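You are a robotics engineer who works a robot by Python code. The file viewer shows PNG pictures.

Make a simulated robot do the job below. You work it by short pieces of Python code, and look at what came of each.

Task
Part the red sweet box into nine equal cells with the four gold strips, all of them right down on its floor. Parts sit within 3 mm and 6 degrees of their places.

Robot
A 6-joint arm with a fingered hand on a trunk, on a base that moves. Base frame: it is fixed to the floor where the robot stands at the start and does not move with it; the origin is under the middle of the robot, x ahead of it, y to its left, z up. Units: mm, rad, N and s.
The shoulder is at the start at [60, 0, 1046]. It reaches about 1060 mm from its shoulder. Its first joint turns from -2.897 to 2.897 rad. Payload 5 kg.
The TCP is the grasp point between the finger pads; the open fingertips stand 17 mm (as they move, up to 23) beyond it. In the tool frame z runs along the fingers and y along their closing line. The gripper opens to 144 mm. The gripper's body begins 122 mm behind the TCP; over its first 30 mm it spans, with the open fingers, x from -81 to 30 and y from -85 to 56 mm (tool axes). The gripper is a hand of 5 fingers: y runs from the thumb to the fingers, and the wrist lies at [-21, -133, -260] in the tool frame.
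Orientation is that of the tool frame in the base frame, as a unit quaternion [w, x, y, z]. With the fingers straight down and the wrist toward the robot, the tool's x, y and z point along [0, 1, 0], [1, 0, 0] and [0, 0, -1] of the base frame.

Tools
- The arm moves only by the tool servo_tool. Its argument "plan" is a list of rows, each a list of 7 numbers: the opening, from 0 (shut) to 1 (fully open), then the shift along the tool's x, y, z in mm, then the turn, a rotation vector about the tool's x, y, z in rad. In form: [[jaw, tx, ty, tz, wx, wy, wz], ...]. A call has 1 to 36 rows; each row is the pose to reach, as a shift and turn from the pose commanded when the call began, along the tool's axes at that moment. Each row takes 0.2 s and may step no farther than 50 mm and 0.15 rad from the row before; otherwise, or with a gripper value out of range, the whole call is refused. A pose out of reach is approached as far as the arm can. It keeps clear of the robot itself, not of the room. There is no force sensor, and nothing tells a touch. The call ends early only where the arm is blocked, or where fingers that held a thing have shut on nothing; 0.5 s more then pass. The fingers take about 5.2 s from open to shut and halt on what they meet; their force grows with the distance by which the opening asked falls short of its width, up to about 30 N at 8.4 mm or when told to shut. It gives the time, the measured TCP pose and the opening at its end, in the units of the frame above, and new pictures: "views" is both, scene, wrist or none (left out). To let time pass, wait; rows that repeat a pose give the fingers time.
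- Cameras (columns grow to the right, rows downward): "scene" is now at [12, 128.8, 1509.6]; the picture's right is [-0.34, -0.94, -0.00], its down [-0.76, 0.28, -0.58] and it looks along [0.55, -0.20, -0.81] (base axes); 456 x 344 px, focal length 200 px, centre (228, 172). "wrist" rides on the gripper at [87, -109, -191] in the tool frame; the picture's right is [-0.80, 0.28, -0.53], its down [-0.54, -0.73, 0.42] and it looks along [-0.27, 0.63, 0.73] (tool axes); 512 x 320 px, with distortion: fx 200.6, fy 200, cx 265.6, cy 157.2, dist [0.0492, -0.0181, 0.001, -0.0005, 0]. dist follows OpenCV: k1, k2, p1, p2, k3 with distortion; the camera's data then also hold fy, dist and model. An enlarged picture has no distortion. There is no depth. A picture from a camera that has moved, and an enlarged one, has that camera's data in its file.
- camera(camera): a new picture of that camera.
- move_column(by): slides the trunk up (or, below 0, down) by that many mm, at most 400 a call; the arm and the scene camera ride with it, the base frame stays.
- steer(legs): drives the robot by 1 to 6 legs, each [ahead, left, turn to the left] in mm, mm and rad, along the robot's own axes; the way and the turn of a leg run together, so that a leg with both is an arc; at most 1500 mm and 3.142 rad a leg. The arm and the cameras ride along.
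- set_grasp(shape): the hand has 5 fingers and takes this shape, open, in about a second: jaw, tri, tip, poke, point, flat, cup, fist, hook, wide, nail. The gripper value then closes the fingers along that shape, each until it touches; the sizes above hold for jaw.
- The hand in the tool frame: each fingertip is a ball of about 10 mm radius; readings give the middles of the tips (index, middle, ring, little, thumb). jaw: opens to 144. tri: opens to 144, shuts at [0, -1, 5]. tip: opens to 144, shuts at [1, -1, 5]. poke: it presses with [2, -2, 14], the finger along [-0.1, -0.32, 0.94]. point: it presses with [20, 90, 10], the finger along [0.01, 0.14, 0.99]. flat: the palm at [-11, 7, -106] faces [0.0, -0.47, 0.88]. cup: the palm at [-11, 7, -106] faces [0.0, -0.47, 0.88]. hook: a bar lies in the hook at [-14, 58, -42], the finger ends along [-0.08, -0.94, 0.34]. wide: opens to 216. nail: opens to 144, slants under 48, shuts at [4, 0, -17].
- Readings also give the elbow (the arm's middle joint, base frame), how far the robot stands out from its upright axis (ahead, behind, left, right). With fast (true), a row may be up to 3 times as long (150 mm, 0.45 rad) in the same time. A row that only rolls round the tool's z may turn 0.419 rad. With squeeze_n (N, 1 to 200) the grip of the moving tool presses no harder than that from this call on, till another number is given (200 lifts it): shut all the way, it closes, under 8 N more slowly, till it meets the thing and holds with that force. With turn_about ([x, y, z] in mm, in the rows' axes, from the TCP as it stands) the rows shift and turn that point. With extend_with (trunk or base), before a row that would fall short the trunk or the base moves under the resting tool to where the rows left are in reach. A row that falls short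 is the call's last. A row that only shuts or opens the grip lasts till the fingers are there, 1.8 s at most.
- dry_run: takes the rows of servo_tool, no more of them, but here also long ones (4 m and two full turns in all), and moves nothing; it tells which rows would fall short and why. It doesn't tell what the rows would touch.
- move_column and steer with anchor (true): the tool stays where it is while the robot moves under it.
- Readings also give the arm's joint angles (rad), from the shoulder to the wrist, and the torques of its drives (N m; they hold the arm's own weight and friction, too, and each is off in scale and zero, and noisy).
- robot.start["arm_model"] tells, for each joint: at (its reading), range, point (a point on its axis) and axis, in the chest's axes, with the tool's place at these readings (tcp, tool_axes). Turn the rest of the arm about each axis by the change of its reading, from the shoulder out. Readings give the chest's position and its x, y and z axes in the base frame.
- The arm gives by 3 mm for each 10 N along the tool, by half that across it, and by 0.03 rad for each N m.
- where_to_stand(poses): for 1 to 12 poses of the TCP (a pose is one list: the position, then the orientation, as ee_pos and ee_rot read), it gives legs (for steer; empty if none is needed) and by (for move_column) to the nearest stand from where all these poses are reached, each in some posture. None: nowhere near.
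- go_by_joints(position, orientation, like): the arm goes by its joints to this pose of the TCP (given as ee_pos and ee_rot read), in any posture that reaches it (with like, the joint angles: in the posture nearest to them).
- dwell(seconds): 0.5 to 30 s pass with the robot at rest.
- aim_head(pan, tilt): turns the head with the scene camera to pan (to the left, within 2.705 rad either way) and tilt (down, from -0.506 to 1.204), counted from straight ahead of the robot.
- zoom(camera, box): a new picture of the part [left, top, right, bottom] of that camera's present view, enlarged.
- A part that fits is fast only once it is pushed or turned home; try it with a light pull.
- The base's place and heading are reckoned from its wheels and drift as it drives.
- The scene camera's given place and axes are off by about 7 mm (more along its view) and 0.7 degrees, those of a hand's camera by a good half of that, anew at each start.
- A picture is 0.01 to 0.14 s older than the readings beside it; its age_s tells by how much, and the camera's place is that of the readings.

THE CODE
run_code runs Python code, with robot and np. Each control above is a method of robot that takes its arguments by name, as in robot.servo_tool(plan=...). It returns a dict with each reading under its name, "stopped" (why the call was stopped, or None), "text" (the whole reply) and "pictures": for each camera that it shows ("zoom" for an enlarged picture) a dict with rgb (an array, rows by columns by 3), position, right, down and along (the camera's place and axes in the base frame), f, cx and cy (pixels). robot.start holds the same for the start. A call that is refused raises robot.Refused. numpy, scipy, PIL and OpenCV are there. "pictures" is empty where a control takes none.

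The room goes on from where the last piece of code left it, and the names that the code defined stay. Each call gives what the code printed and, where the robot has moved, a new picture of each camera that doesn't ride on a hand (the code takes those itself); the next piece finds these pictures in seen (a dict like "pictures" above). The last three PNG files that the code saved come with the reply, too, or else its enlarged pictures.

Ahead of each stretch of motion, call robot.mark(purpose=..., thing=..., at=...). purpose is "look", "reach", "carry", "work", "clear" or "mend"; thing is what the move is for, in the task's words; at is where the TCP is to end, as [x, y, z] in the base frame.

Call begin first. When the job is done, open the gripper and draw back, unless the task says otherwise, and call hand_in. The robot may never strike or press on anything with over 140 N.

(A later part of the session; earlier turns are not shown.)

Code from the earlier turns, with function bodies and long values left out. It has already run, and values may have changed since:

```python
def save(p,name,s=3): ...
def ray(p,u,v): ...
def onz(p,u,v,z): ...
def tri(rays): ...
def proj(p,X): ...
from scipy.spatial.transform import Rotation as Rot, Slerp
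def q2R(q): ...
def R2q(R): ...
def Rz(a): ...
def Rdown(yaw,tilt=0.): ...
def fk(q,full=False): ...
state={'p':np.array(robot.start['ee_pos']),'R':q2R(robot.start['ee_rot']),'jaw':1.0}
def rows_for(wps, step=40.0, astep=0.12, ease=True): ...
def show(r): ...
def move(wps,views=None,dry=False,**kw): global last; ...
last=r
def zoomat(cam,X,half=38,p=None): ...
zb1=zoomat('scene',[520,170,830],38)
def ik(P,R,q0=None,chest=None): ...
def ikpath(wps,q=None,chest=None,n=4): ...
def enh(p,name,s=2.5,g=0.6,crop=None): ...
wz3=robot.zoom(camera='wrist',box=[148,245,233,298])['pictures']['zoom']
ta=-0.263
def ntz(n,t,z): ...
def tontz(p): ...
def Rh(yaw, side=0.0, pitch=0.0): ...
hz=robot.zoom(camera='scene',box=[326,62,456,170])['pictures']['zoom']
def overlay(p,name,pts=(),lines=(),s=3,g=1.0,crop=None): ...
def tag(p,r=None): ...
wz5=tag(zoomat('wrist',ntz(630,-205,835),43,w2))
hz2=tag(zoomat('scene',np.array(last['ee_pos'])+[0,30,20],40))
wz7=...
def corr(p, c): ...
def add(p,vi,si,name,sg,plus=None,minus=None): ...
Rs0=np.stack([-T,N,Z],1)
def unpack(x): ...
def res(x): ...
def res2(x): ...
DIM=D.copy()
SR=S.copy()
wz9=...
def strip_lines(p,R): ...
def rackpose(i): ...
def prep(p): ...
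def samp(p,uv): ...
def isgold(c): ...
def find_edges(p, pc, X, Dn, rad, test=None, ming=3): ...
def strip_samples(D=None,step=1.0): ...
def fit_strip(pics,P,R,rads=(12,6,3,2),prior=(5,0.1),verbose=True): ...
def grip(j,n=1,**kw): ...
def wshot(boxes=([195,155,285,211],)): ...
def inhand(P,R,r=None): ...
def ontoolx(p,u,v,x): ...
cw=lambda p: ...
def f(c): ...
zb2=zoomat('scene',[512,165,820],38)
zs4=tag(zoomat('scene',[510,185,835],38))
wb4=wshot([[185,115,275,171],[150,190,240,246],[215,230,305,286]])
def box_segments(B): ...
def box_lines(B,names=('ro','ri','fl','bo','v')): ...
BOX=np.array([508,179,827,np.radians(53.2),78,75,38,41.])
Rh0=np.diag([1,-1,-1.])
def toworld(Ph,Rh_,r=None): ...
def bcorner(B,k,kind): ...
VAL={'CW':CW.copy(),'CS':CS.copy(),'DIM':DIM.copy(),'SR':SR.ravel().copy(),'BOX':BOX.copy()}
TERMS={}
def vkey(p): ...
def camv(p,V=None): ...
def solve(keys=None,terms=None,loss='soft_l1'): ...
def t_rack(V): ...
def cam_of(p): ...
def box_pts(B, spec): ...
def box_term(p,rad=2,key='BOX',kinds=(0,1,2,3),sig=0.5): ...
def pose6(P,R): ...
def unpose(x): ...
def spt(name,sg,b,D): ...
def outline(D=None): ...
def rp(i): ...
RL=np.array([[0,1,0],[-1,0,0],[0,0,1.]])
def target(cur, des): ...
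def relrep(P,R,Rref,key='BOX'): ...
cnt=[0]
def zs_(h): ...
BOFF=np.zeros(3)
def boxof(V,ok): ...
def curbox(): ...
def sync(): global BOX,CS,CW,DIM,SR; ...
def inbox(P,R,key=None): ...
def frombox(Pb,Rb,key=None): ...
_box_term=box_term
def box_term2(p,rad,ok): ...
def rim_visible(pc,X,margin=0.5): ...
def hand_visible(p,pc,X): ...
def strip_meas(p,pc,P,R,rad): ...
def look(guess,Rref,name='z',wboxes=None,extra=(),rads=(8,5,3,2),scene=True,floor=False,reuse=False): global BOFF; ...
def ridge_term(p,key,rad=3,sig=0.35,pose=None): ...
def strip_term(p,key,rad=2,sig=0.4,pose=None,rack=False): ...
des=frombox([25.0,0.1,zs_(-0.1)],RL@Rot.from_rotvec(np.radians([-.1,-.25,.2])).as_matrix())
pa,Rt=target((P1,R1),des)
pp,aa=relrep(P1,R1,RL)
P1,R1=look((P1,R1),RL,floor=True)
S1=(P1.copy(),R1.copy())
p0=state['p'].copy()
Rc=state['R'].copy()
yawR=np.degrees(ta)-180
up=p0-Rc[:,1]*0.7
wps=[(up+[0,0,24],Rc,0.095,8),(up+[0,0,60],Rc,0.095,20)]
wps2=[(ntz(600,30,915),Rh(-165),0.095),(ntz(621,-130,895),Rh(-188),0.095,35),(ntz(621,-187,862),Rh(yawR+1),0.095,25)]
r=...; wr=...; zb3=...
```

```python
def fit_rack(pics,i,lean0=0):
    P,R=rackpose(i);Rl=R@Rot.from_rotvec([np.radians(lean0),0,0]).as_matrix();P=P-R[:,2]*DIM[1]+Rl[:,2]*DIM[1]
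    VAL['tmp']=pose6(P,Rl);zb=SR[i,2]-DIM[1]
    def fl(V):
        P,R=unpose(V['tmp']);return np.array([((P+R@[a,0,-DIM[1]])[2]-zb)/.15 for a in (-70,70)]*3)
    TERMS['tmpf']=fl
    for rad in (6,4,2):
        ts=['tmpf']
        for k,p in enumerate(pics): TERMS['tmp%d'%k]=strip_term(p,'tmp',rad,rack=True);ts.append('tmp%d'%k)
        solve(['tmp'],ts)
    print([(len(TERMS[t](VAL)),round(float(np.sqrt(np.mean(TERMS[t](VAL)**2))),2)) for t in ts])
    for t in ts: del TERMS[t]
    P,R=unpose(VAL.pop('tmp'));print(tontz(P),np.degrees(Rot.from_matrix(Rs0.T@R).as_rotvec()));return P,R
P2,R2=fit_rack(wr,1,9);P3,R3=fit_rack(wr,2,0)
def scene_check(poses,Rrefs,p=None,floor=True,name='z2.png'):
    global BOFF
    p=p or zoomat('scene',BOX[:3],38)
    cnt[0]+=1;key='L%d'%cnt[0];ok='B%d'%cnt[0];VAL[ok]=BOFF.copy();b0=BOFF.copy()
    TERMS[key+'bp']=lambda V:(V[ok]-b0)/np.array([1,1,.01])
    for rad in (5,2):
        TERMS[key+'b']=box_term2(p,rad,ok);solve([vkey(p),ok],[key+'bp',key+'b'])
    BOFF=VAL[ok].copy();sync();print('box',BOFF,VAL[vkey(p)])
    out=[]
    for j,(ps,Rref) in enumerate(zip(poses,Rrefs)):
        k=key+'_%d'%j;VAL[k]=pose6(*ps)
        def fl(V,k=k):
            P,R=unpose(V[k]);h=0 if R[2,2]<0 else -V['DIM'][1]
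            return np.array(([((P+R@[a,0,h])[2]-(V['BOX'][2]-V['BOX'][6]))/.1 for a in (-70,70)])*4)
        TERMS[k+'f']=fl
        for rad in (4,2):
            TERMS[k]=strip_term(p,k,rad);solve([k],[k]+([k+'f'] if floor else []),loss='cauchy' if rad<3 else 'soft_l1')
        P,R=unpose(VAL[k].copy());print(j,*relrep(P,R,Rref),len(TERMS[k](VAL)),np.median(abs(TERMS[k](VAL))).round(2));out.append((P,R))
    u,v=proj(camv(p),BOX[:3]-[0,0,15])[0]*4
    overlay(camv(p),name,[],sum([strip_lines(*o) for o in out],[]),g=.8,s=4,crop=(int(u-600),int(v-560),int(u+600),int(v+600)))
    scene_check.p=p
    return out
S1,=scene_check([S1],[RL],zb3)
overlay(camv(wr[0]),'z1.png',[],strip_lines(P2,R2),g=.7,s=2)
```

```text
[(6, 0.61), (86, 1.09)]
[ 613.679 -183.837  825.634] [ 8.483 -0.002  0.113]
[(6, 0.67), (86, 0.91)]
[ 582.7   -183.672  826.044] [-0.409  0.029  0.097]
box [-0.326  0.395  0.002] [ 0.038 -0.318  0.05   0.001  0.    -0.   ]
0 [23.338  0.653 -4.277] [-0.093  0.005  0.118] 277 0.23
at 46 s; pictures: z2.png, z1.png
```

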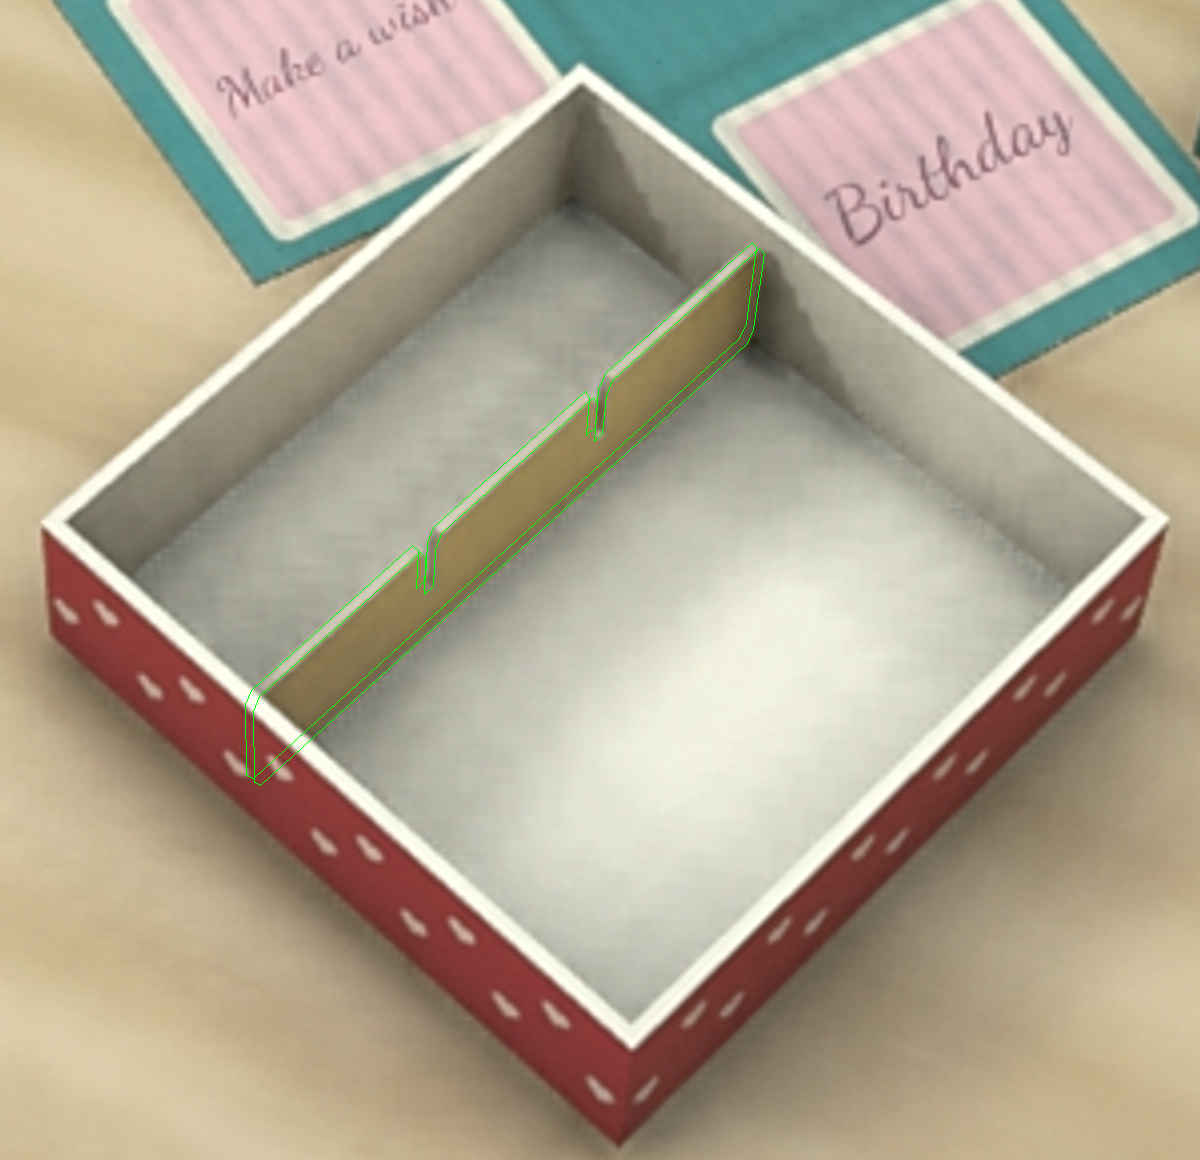

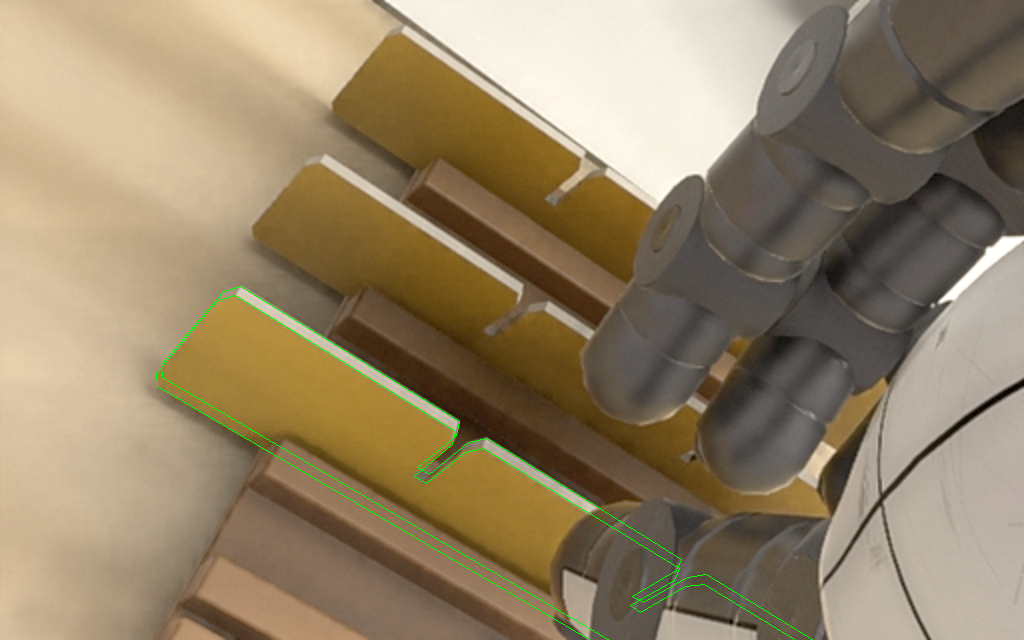

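```python
keep=[t for t in TERMS if not t.startswith('L')];TERMS={t:TERMS[t] for t in keep}
_bt0=_box_term
def _box_term(p,rad=2,key='BOX'): return _bt0(p,rad,key,kinds=(0,1,3))
for n,p in [('b0',wb4[0]),('b1',wb4[1]),('b2',wb4[2]),('b3',zs4),('b4',zb1),('b5',zb2)]: TERMS[n]=_box_term(p)
picsA=look.pics
VAL['BA']=BOFF.copy();VAL['SA']=pose6(*frombox([23.85,-0.1,-5.7],RL))
def floor_term(k):
    def fl(V):
        P,R=unpose(V[k]);h=0 if R[2,2]<0 else -V['DIM'][1]
        return np.array(([((P+R@[a,0,h])[2]-(V['BOX'][2]-V['BOX'][6]))/.1 for a in (-70,70)]+[R[2,1]/.002])*4)
    return fl
TERMS['Af']=floor_term('SA');VAL['BOX'][6]=41.6
for i,p in enumerate(picsA+[zb3]):
    TERMS['Ab%d'%i]=box_term2(p,2,'BA')
    if i!=2: TERMS['As%d'%i]=strip_term(p,'SA',3 if i==0 else 2)
GK=['CW','CS','DIM','SR','BOX','H1','BA','SA']+list({vkey(p) for p in picsA+[zb3,wb4[0],zs4,zb1,zb2,wz3,wz5,wz7,wz9,hz,hz2]})
GT=list(TERMS)
sd=solve(GK,GT);BOFF=VAL['BA'].copy();sync()
for k in ('CW','CS','DIM','BOX','BA'): print(k,VAL[k],sd[k])
print(SR);print({t:round(float(np.sqrt(np.mean(TERMS[t](VAL)**2))),2) for t in TERMS})
S1=unpose(VAL['SA'].copy());print(relrep(*S1,RL))
P2,R2=fit_rack(wr,1,9)
```

```text
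CW [-5.441 -2.615  2.988 -0.007  0.011 -0.002] [0.576 0.601 0.83  0.001 0.001 0.002]
CS [-1.215  1.813  3.844 -0.005 -0.006  0.007] [1.592 1.162 1.685 0.001 0.002 0.002]
DIM [148.366  35.913   2.123  49.859   2.641  18.357   2.944   1.687   3.664   3.716] [0.274 0.102 0.034 0.093 0.014 0.153 0.033 0.033 0.097 0.133]
BOX [510.079 175.017 828.172   0.93   77.949  74.767  41.895  43.655] [0.534 0.525 1.095 0.003 0.15  0.144 0.13  0.139]
BA [-0.645  0.488  0.002] [0.059 0.06  0.001]
[[ 654.952 -184.324  825.94    -0.001   -0.002]
 [ 619.062 -184.196  825.917   -0.      -0.001]
 [ 583.171 -184.144  825.938    0.001   -0.002]
 [ 547.281 -184.075  825.954    0.001   -0.002]]
{'rack': 0.76, 'tips': 1.37, 'stips': 0.48, 'bpts': 0.92, 'floor': 0.62, 'b0': 0.26, 'b1': 0.43, 'b2': 0.4, 'b3': 0.72, 'b4': 0.25, 'b5': 0.24, 'h1w': 0.33, 'h1s': 0.2, 'r5_0': 0.4, 'r5_1': 0.59, 'r5_2': 0.69, 'r5_3': 0.53, 'r6_0': 0.48, 'r6_1': 0.57, 'r6_2': 0.56, 'r6_3': 0.76, 'r7_0': 1.23, 'r7_1': 0.56, 'r7_2': 0.48, 'r8_0': 0.61, 'r8_1': 0.42, 'r9_0': 0.57, 'Af': 0.22, 'Ab0': 0.49, 'As0': 0.48, 'Ab1': 0.69, 'As1': 0.49, 'Ab2': 0.49, 'Ab3': 0.27, 'As3': 0.59}
(array([23.977, -0.21 , -5.982]), array([-0.043, -0.004,  0.109]))
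[(6, 0.61), (86, 1.1)]
[ 613.649 -183.795  825.439] [ 8.437 -0.005  0.061]
at 46 s; pictures: none, as the robot has not moved
```

```python
top=SR[1,2];Rg=Rh(yawR+1);tt=-186.7
wps=[(ntz(615.8,tt,top+20),Rg,0.095,10),(ntz(616,tt,top+10),Rg,0.095,6),(ntz(619.5,tt,top+4.5),Rg,0.095,4),(ntz(621.3,tt,top+1),Rg,0.095,3)]
r=move(wps);print(r['fingertips'],tontz(np.array(r['ee_pos'])))
wr=wshot([[195,135,295,225]]);P2,R2=fit_rack(wr,1,5);overlay(camv(wr[0]),'z1.png',[],strip_lines(P2,R2)+strip_lines(*rackpose(2)),g=.7,s=2)
```

```text
{'stopped': None, 'clock': 48.3, 'ee_pos': [551.5, -341.1, 826.7], 'ee_rot': [-0.003, -0.617, 0.787, 0.001], 'opening': 11.4, 'joint angles': [0.51, 1.21, 0.0, 0.901, -0.85, 2.042, 2.227], 'joint torques': [0.08, -38.21, -0.39, -11.34, -0.68, 1.19, 0.01], 'trunk travel left (down, up)': [-585.0, 5.0]}
err [ 0.102  0.705 -0.217] [-0.121  0.342  0.261]
[[9.0, 16.6, 6.0], [-15.5, 17.1, 6.7], [-39.0, 18.6, 0.9], [-59.7, 20.0, -17.7], [0.5, -17.7, 4.3]] [ 621.215 -185.993  826.7  ]
[(6, 0.67), (102, 0.99)]
[ 618.836 -183.354  825.858] [-0.126 -0.067  0.087]
at 48 s; pictures: scene, z1.png
```

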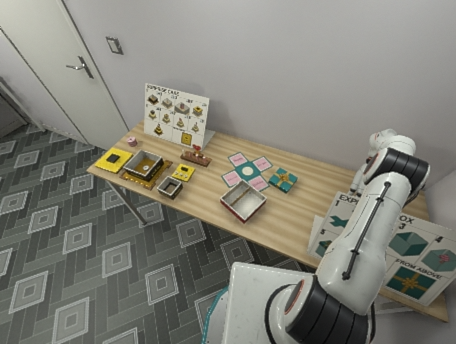

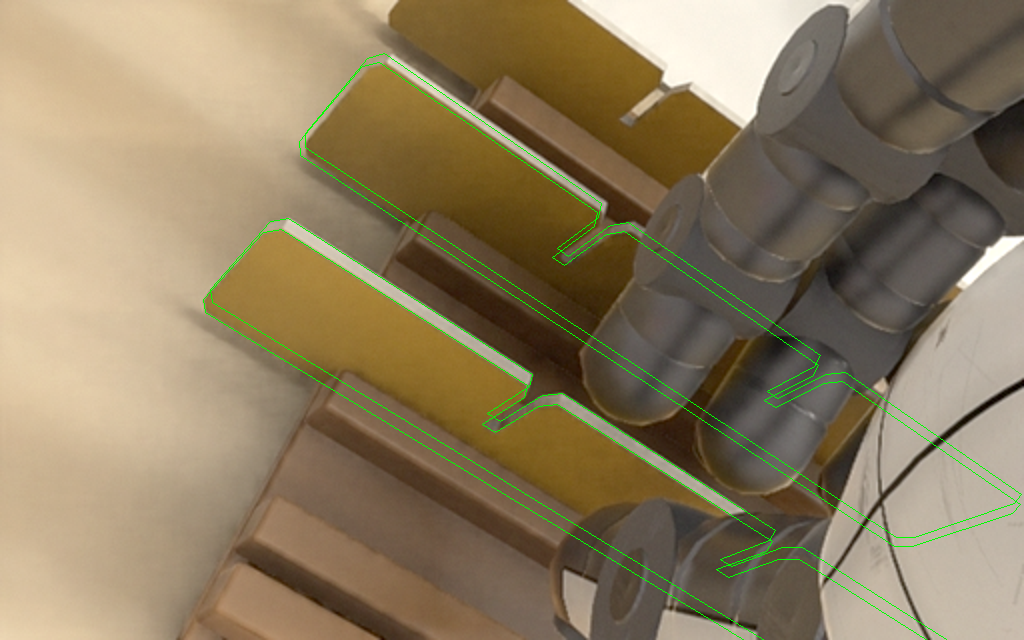

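```python
g=ntz(618.4,tt,top-3.2)
r=move([(ntz(620.3,tt,top-0.3),Rg,0),(ntz(619.2,tt,top-2.2),Rg,0),(g,Rg,0),(g,Rg,0)],squeeze_n=8);print(r['fingertips'])
def tool_for(des,ph,rh):
    Rt=des[1]@rh.T;return des[0]-Rt@ph,Rt
phg=np.array([-2.5,-1.3,-3.5]);rhg=Rot.from_rotvec(np.radians([1,-.4,3.6])).as_matrix()@Rh0
if r['fingertips'][0][1]-r['fingertips'][4][1]<23 and not r['stopped']:
    des=frombox([-25.5,0,50],RL);pt,Rt=tool_for(des,phg,rhg)
    robot.mark(purpose='carry', thing='second gold strip', at=list(pt-[0,0,56]))
    wps=[(g+[0,0,20],Rg,0,10),(g+[0,0,55],Rg,0,20),(ntz(622,-120,905),Rh(-187),0,30),(ntz(600,20,915),Rh(-166),0),(pt+[12,-25,12],Rz(-.08)@Rt,0),(pt,Rt,0,20)]
    r=move(wps,squeeze_n=5);print(r['fingertips'])
    P2,R2=look(des,RL,rads=(14,10,6,3,2))
```

```text
{'stopped': None, 'clock': 49.5, 'ee_pos': [548.7, -340.2, 822.2], 'ee_rot': [-0.004, -0.615, 0.789, 0.001], 'opening': 0.0, 'joint angles': [0.513, 1.21, 0.0, 0.911, -0.84, 2.028, 2.239], 'joint torques': [-0.08, -37.03, -0.34, -10.89, -0.27, 1.27, 0.11], 'trunk travel left (down, up)': [-585.0, 5.0]}
err [ 0.102  0.851 -0.517] [-0.192  0.432 -0.061]
[[8.1, 9.1, 6.2], [-15.8, 9.1, 4.8], [-40.1, 8.5, 0.7], [-61.5, 8.4, -16.6], [0.1, -10.4, 4.2]]
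{'stopped': None, 'clock': 54.6, 'ee_pos': [493.6, 153.1, 874.2], 'ee_rot': [0.009, 0.959, -0.283, -0.004], 'opening': 1.1, 'joint angles': [-0.52, 0.724, 0.0, 1.691, -0.768, 1.604, 2.344], 'joint torques': [0.37, -30.31, -0.31, -8.6, -0.67, 1.25, 0.01], 'trunk travel left (down, up)': [-585.0, 5.0]}
err [-2.007  0.584 -0.512] [0.191 0.491 0.104]
[[8.5, 10.5, 6.5], [-15.8, 9.1, 4.8], [-40.0, 6.2, 0.3], [-61.5, 8.4, -16.6], [0.1, -10.4, 4.2]]
box off [-0.248  0.667  0.002] view [('s', array([-0.2, -0.5,  0. ]), array([ 0.02,  0.02, -0.01])), ('w', array([-0.2,  0.2,  0.6]), array([ 0.04, -0.04,  0.01]))] [(46, 0.32), (172, 0.41), (220, 0.37)]
n [121] med 0.06 shift [-1.463 -0.453 -0.322] rot [ 1.635  1.259 -2.453]
wrist only [-26.333   1.67   49.678] [ 1.635  1.259 -2.441]
all [-26.278   1.652  49.758] [ 1.602  1.297 -2.458] sd [0.03 0.02 0.06] [0.04 0.05 0.03] [(121, 0.42), (121, 0.62), (75, 1.44)]
in hand [-1.995 -1.589 -3.757] [ 2.77  -1.158  6.165]
at 55 s; pictures: scene, z1.png, z2.png, z3.png
```

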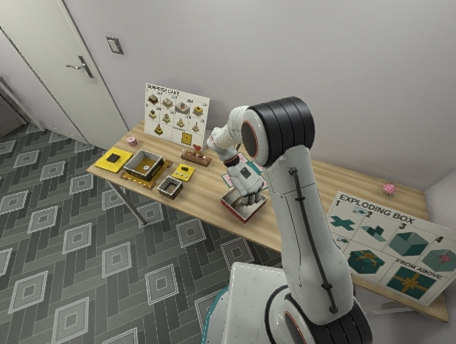

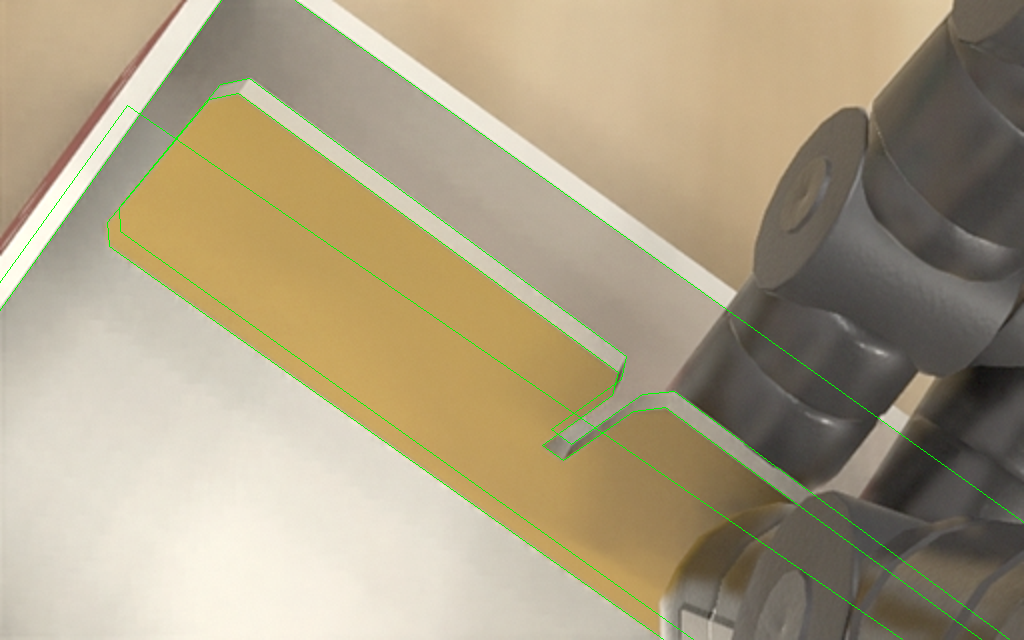

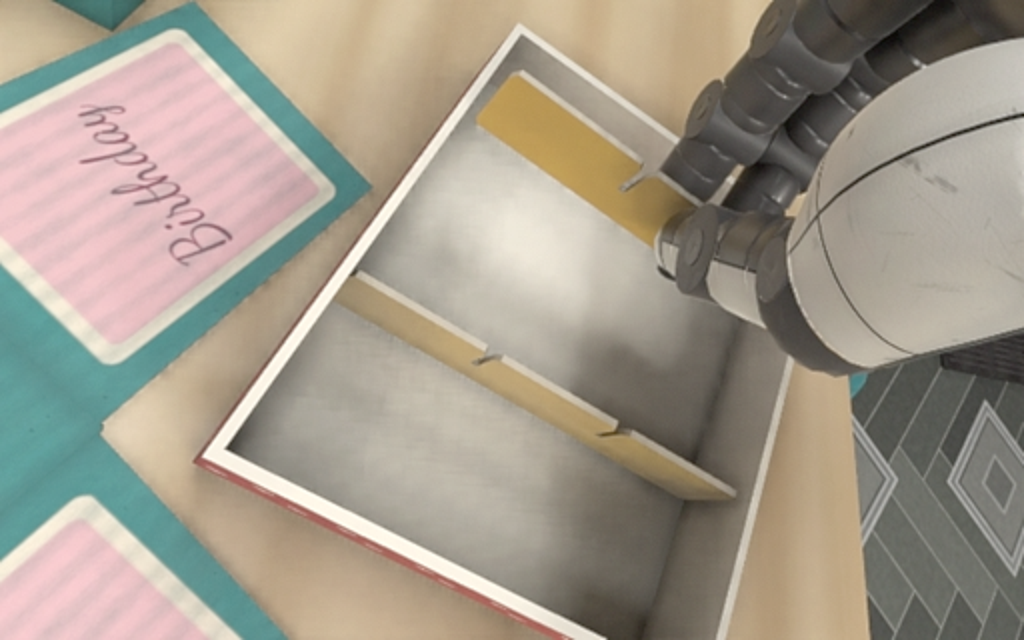

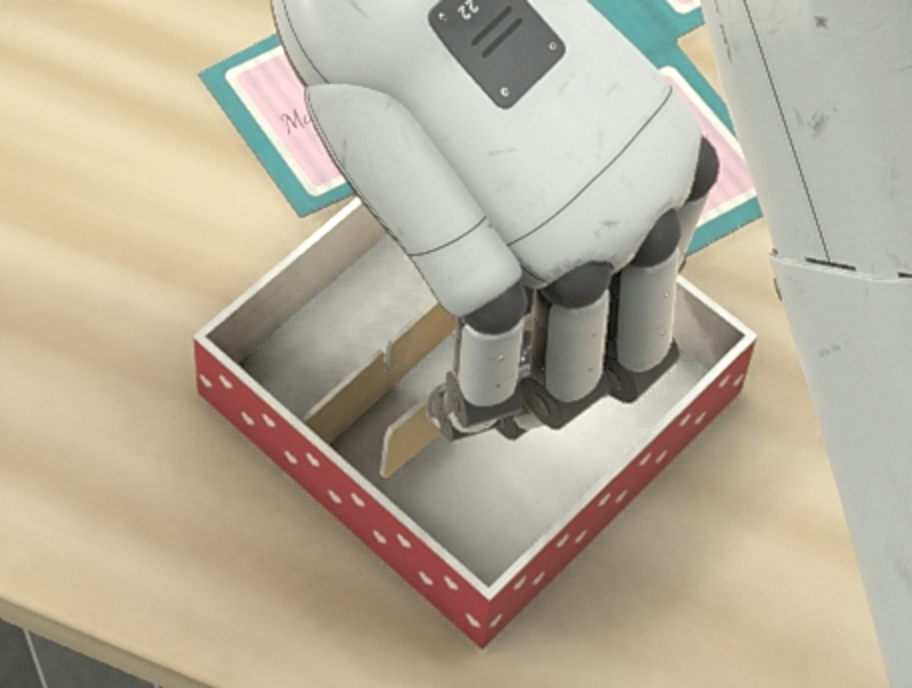

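```python
BIASP=np.array([-0.2,0.35,-0.1]);BIASR=np.radians([0.0,0.33,0.05])
def target2(cur,des,keep=0.0):
    Pm,Rm=np.array(last['ee_pos']),q2R(last['ee_rot'])
    ep=Pm-state['p'];er=Rot.from_matrix(Rm@state['R'].T).as_rotvec()
    dR=des[1]@cur[1].T;P=des[0]+dR@(Pm-cur[0]);R=dR@Rm
    return P-(keep*ep+(1-keep)*BIASP),Rot.from_rotvec(-(keep*er+(1-keep)*BIASR)).as_matrix()@R
des=frombox([-25.5,0,39],RL)
pt,Rt=target2((P2,R2),des,0.2)
r=move([(pt+[0,0,5],Rt,0,4),(pt,Rt,0,3)]);print(r['fingertips'])
P2,R2=look(des,RL)
```

```text
{'stopped': None, 'clock': 55.8, 'ee_pos': [496.8, 154.2, 863.0], 'ee_rot': [0.025, 0.964, -0.264, 0.001], 'opening': 1.1, 'joint angles': [-0.538, 0.759, 0.0, 1.681, -0.806, 1.597, 2.356], 'joint torques': [0.39, -30.15, -0.35, -8.69, -0.78, 1.28, 0.08], 'trunk travel left (down, up)': [-585.0, 5.0]}
err [ 0.735  1.955 -0.716] [ 0.19   0.435 -0.134]
[[8.5, 10.5, 6.5], [-15.8, 9.1, 4.8], [-40.0, 6.2, 0.3], [-61.5, 8.4, -16.6], [0.1, -10.4, 4.2]]
box off [-0.185  0.643  0.003] view [('s', array([-0.3, -0.7, -0.2]), array([ 0.02,  0.02, -0.04])), ('w', array([-0.3,  0.2,  0.5]), array([-0.04, -0.  ,  0.  ]))] [(39, 0.39), (162, 0.66), (216, 0.42)]
n [120] med 0.06 shift [ 1.334 -0.414 -0.049] rot [ 0.062  0.456 -0.329]
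wrist only [-25.933  -1.249  38.951] [ 0.062  0.456 -0.371]
all [-26.394  -1.03   38.234] [ 0.113 -0.051 -0.05 ] sd [0.03 0.03 0.06] [0.04 0.05 0.03] [(120, 0.74), (121, 0.52), (70, 1.83)]
in hand [-1.318  1.384 -3.364] [ 2.796 -0.953  5.982]
at 56 s; pictures: scene, z1.png, z2.png, z3.png
```

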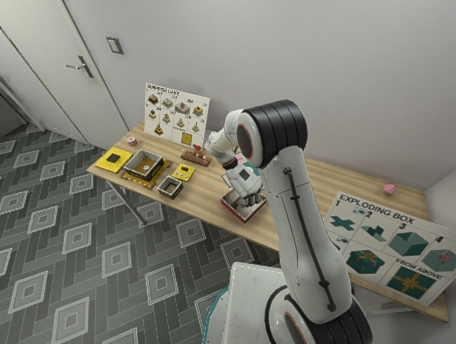

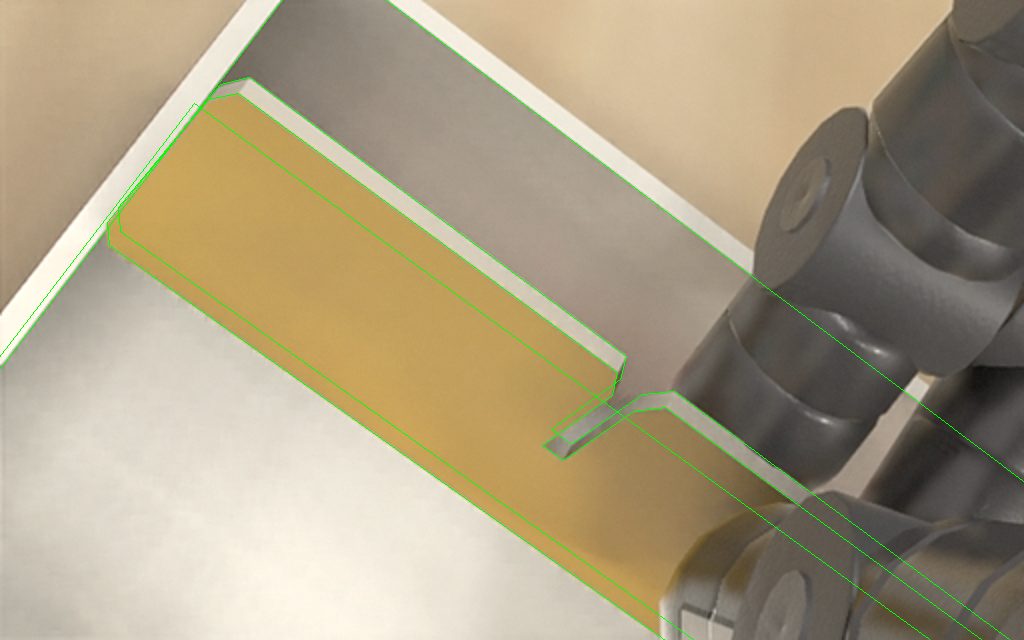

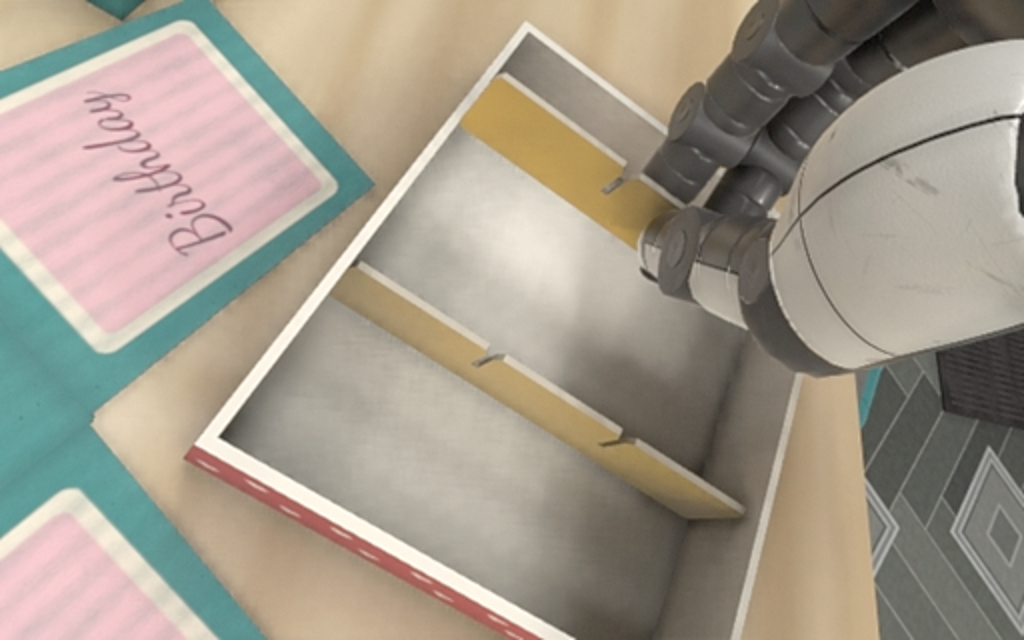

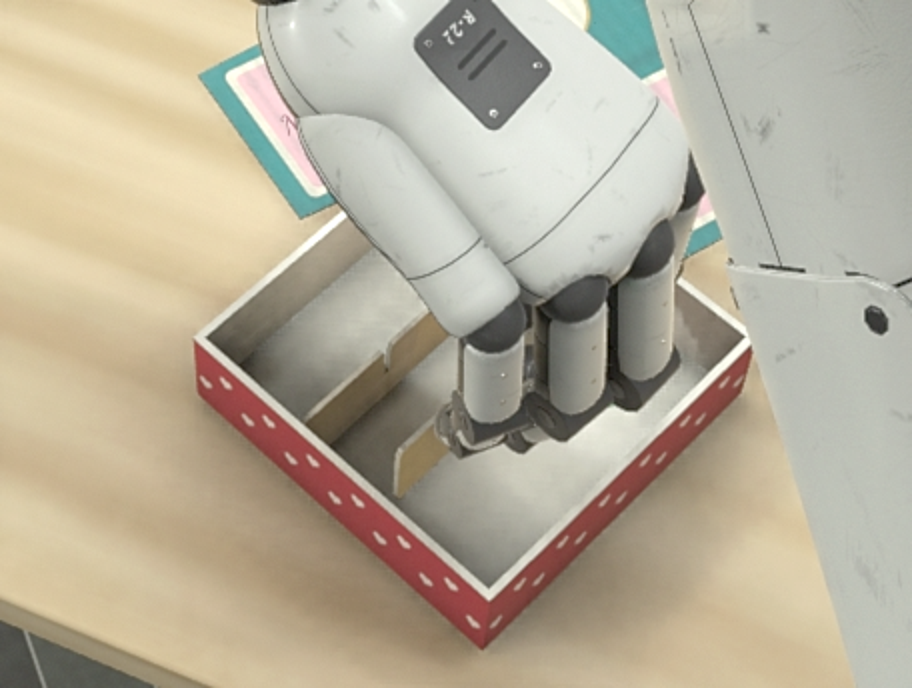

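```python
cur=frombox([-26.25,-1.1,38.5],inbox(P2,R2)[1])
T_=lambda h:target(cur,frombox([-25.5,-0.3,h],RL))
Rt=T_(0)[1]
r=move([(T_(37)[0],Rt,0,1),(T_(30)[0],Rt,0,2.5),(T_(3)[0],Rt,0,4.5),(T_(zs_(2))[0],Rt,0,2.5)]);print(r['fingertips'])
P2,R2=look(frombox([-25.5,0,zs_(2)],RL),RL);print(zs_(0))
```

```text
{'stopped': None, 'clock': 58.9, 'ee_pos': [495.5, 154.6, 820.3], 'ee_rot': [0.026, 0.964, -0.264, 0.001], 'opening': 1.1, 'joint angles': [-0.539, 0.846, 0.0, 1.656, -0.78, 1.522, 2.409], 'joint torques': [0.26, -30.93, -0.24, -8.09, -0.69, 1.36, 0.1], 'trunk travel left (down, up)': [-585.0, 5.0]}
err [-0.365  1.278 -0.934] [ 0.139  0.357 -0.185]
[[8.5, 10.5, 6.5], [-15.8, 9.1, 4.8], [-40.0, 6.2, 0.3], [-61.5, 8.4, -16.6], [0.1, -10.4, 4.2]]
box off [0.896 0.648 0.003] view [('w', array([0.3, 0. , 0.2]), array([-0.04,  0.02,  0.  ])), ('s', array([ 0. , -0.8,  0.3]), array([ 0.06,  0.01, -0.02]))] [(19, 0.48), (144, 0.44), (167, 0.58)]
n [93] med 0.05 shift [ 0.71   0.287 -0.178] rot [ 0.137 -0.223  0.028]
wrist only [-25.861   0.148  -4.16 ] [ 0.137 -0.223  0.042]
all [-25.835   0.133  -4.119] [ 0.147  0.014 -0.108] sd [0.08 0.05 0.13] [0.08 0.11 0.08] [(93, 0.31), (92, 0.65), (28, 2.36)]
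in hand [-0.166 -0.142 -3.768] [ 2.941 -1.054  6.053]
-5.981853042106714
at 59 s; pictures: scene, z1.png, z2.png, z3.png
```

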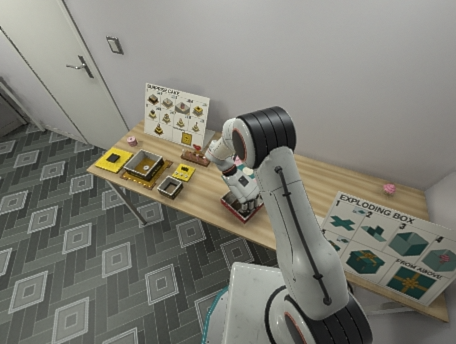

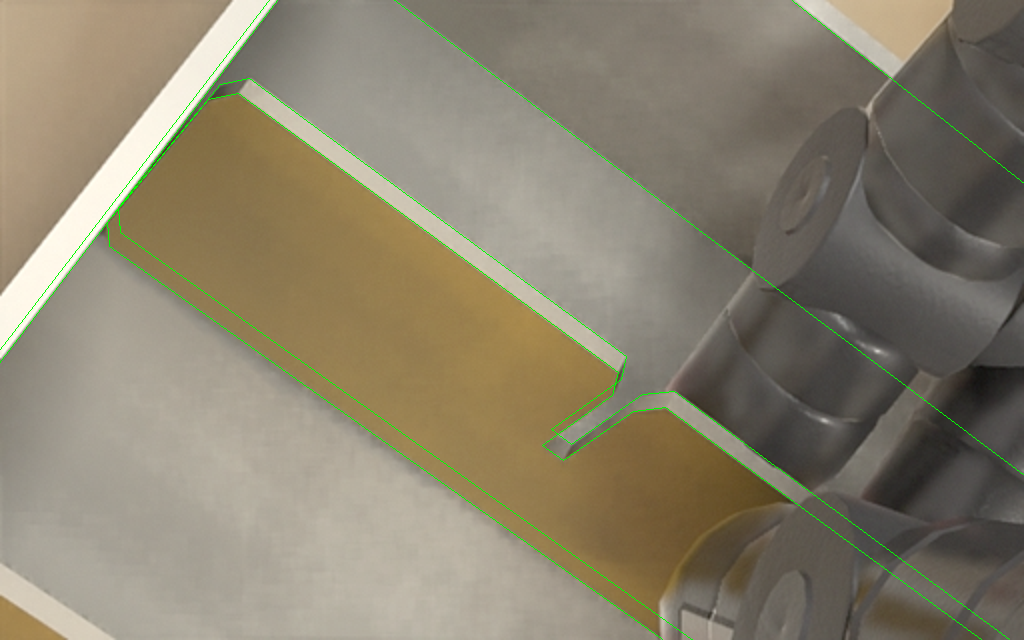

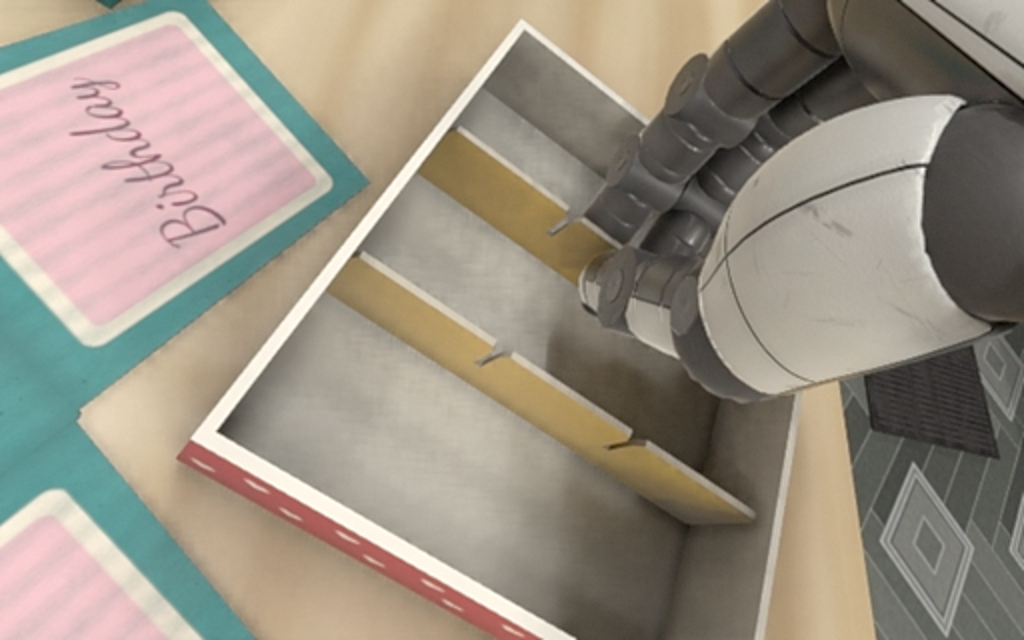

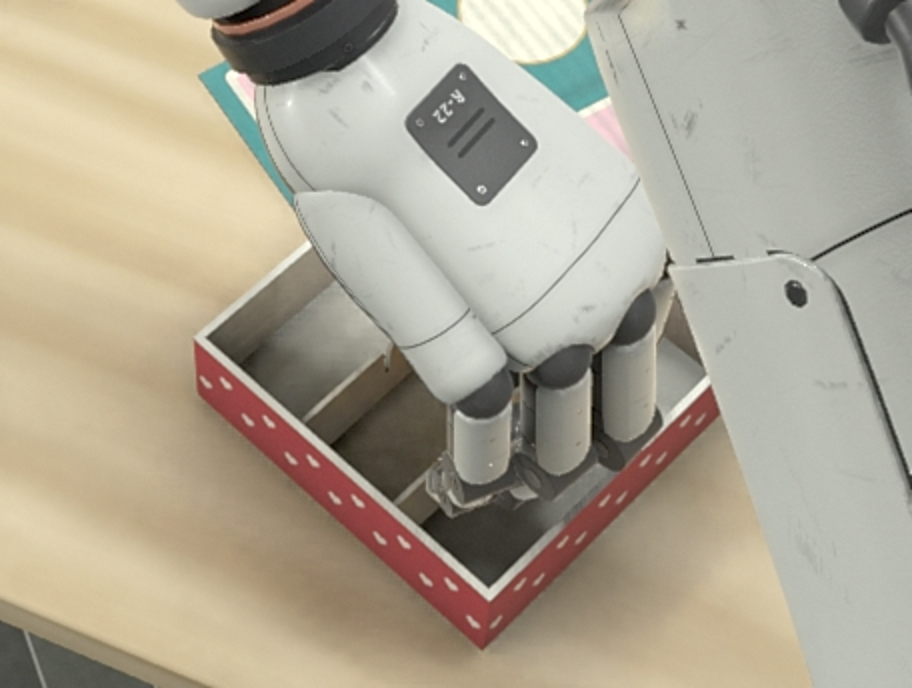

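```python
r=move([(state['p']+[0,0,-1.6],state['R'],0,0.8)],squeeze_n=2);print(r['fingertips'])
P2,R2=look(frombox([-25.5,0,zs_(0.3)],RL),RL)
pp,aa=relrep(P2,R2,RL)
if abs(aa[0])<1.3 and abs(pp[0]+25.4)<1 and pp[2]<zs_(0.9) and abs(aa[2])<1.5:
    robot.mark(purpose='clear', thing='second gold strip', at=list(state['p']+[0,0,60]))
    r=grip(0.088);print(r['fingertips'])
    P2,R2=look((P2,R2),RL,floor=True)
```

```text
{'stopped': None, 'clock': 59.6, 'ee_pos': [494.7, 153.6, 819.5], 'ee_rot': [0.025, 0.964, -0.264, 0.001], 'opening': 0.8, 'joint angles': [-0.539, 0.848, 0.0, 1.656, -0.78, 1.518, 2.412], 'joint torques': [0.18, -31.07, -0.28, -7.93, -0.76, 1.43, 0.05], 'trunk travel left (down, up)': [-585.0, 5.0]}
err [-1.165  0.278 -0.134] [ 0.25   0.327 -0.185]
[[7.9, 9.8, 4.8], [-16.1, 9.9, 5.3], [-40.0, 6.2, 0.3], [-61.5, 8.4, -16.6], [0.1, -11.2, 4.0]]
box off [0.622 1.11  0.002] view [('s', array([-0.2, -0.6,  0.3]), array([ 0.06, -0.01, -0.  ])), ('w', array([-0.2,  0. ,  0.4]), array([-0.03, -0.02, -0.03]))] [(16, 0.59), (144, 0.38), (169, 0.48)]
n [91] med 0.05 shift [-0.194  0.351  0.608] rot [-2.038 -0.316  0.127]
wrist only [-25.357  -0.309  -5.074] [-2.038 -0.316  0.146]
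all [-25.791  -0.123  -5.723] [-1.929 -0.179  0.059] sd [0.09 0.06 0.15] [0.09 0.14 0.09] [(91, 0.39), (91, 0.65), (26, 2.23)]
in hand [-0.221 -1.729 -3.038] [ 0.75  -0.929  5.889]
at 60 s; pictures: scene, z1.png, z2.png, z3.png
```

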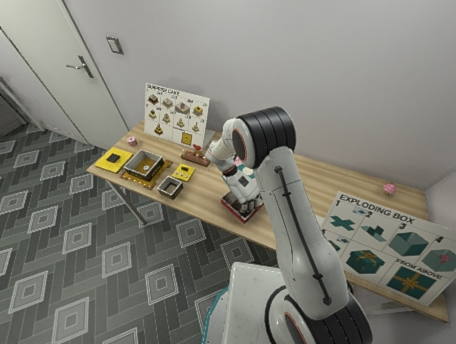

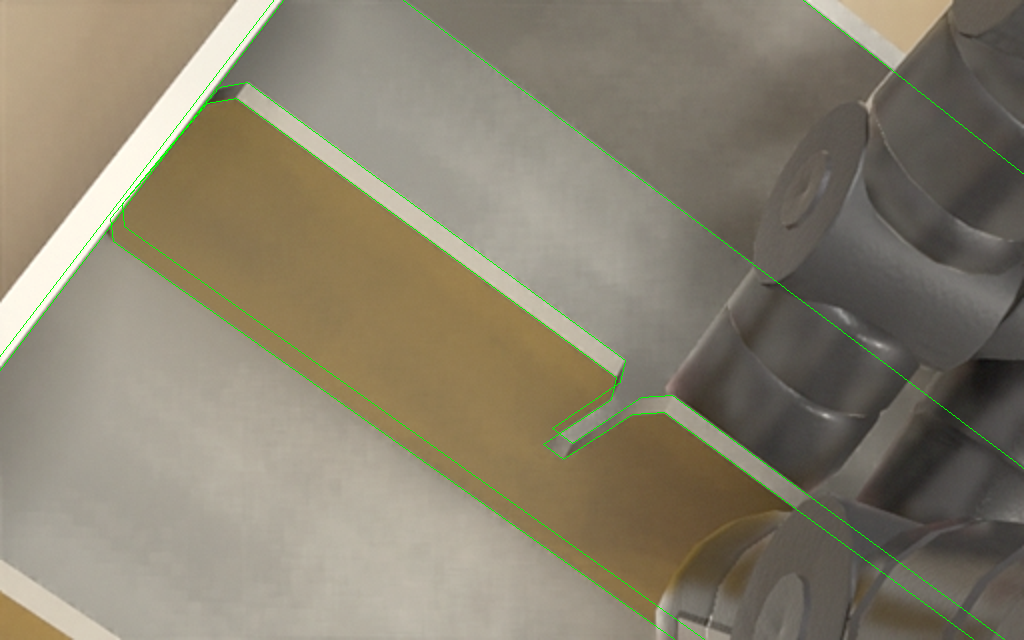

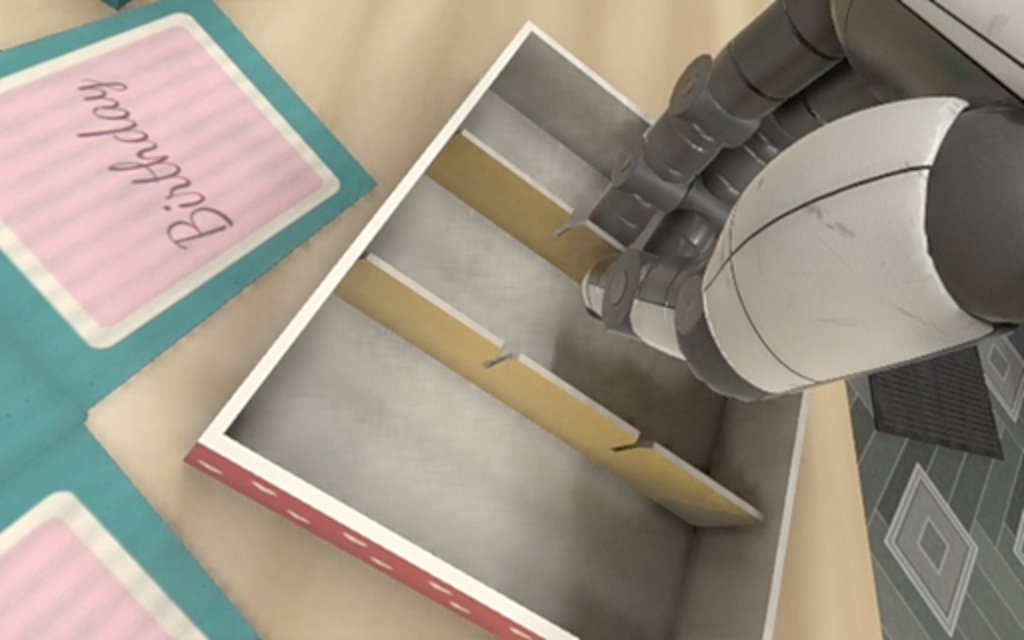

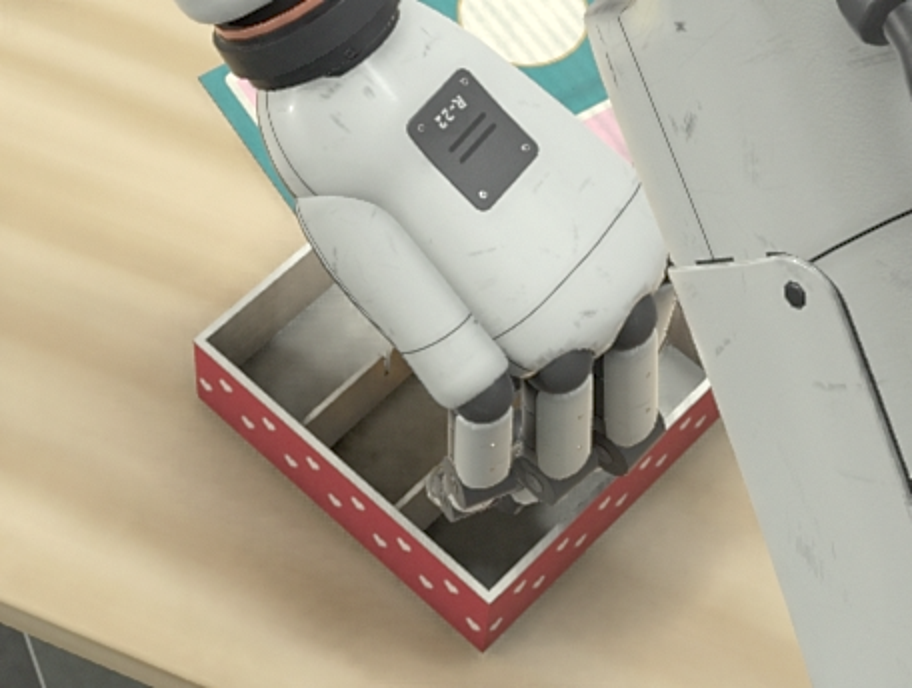

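```python
des=frombox([-25.5,-0.12,zs_(0.3)],RL@Rot.from_rotvec(np.radians([0,-.18,0.06])).as_matrix())
pa,Rt=target((P2,R2),des)
r=move([(pa,Rt,0)],astep=0.012);print(r['fingertips'])
P2,R2=look(des,RL)
pp,aa=relrep(P2,R2,RL)
if abs(aa[0])<1.2 and abs(pp[0]+25.4)<1 and pp[2]<zs_(1.0) and abs(aa[2])<1.5:
    robot.mark(purpose='clear', thing='second gold strip', at=list(state['p']+[0,0,60]))
    r=grip(0.088);print(r['fingertips'])
    P2,R2=look((P2,R2),RL,floor=True)
```

```text
{'stopped': None, 'clock': 60.5, 'ee_pos': [495.5, 154.9, 818.7], 'ee_rot': [0.013, 0.964, -0.265, 0.009], 'opening': 0.0, 'joint angles': [-0.534, 0.833, 0.0, 1.681, -0.763, 1.477, 2.431], 'joint torques': [0.37, -30.06, -0.33, -7.48, -0.66, 1.13, -0.01], 'trunk travel left (down, up)': [-585.0, 5.0]}
err [-0.594  1.266 -0.931] [-0.21   0.232 -0.268]
[[7.4, 10.3, 5.1], [-16.3, 9.7, 6.2], [-40.0, 6.2, 0.3], [-61.5, 8.4, -16.6], [0.1, -11.2, 4.0]]
box off [0.408 0.691 0.003] view [('w', array([0. , 0.1, 0.1]), array([-0.01,  0.  ,  0.  ])), ('s', array([-0.1, -0.5, -0. ]), array([ 0.05,  0.01, -0.01]))] [(18, 0.52), (143, 0.26), (173, 0.63)]
n [91] med 0.04 shift [ 0.789  0.208 -0.024] rot [-3.189 -0.06   0.191]
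wrist only [-24.827  -0.827  -5.704] [-3.189 -0.242  0.238]
all [-25.222  -0.691  -6.327] [-3.063  0.297 -0.075] sd [0.08 0.05 0.14] [0.08 0.13 0.08] [(91, 0.4), (88, 0.59), (34, 1.55)]
in hand [ 0.44  -0.319 -3.142] [-1.955 -1.901  5.877]
at 61 s; pictures: scene, z1.png, z2.png, z3.png
```

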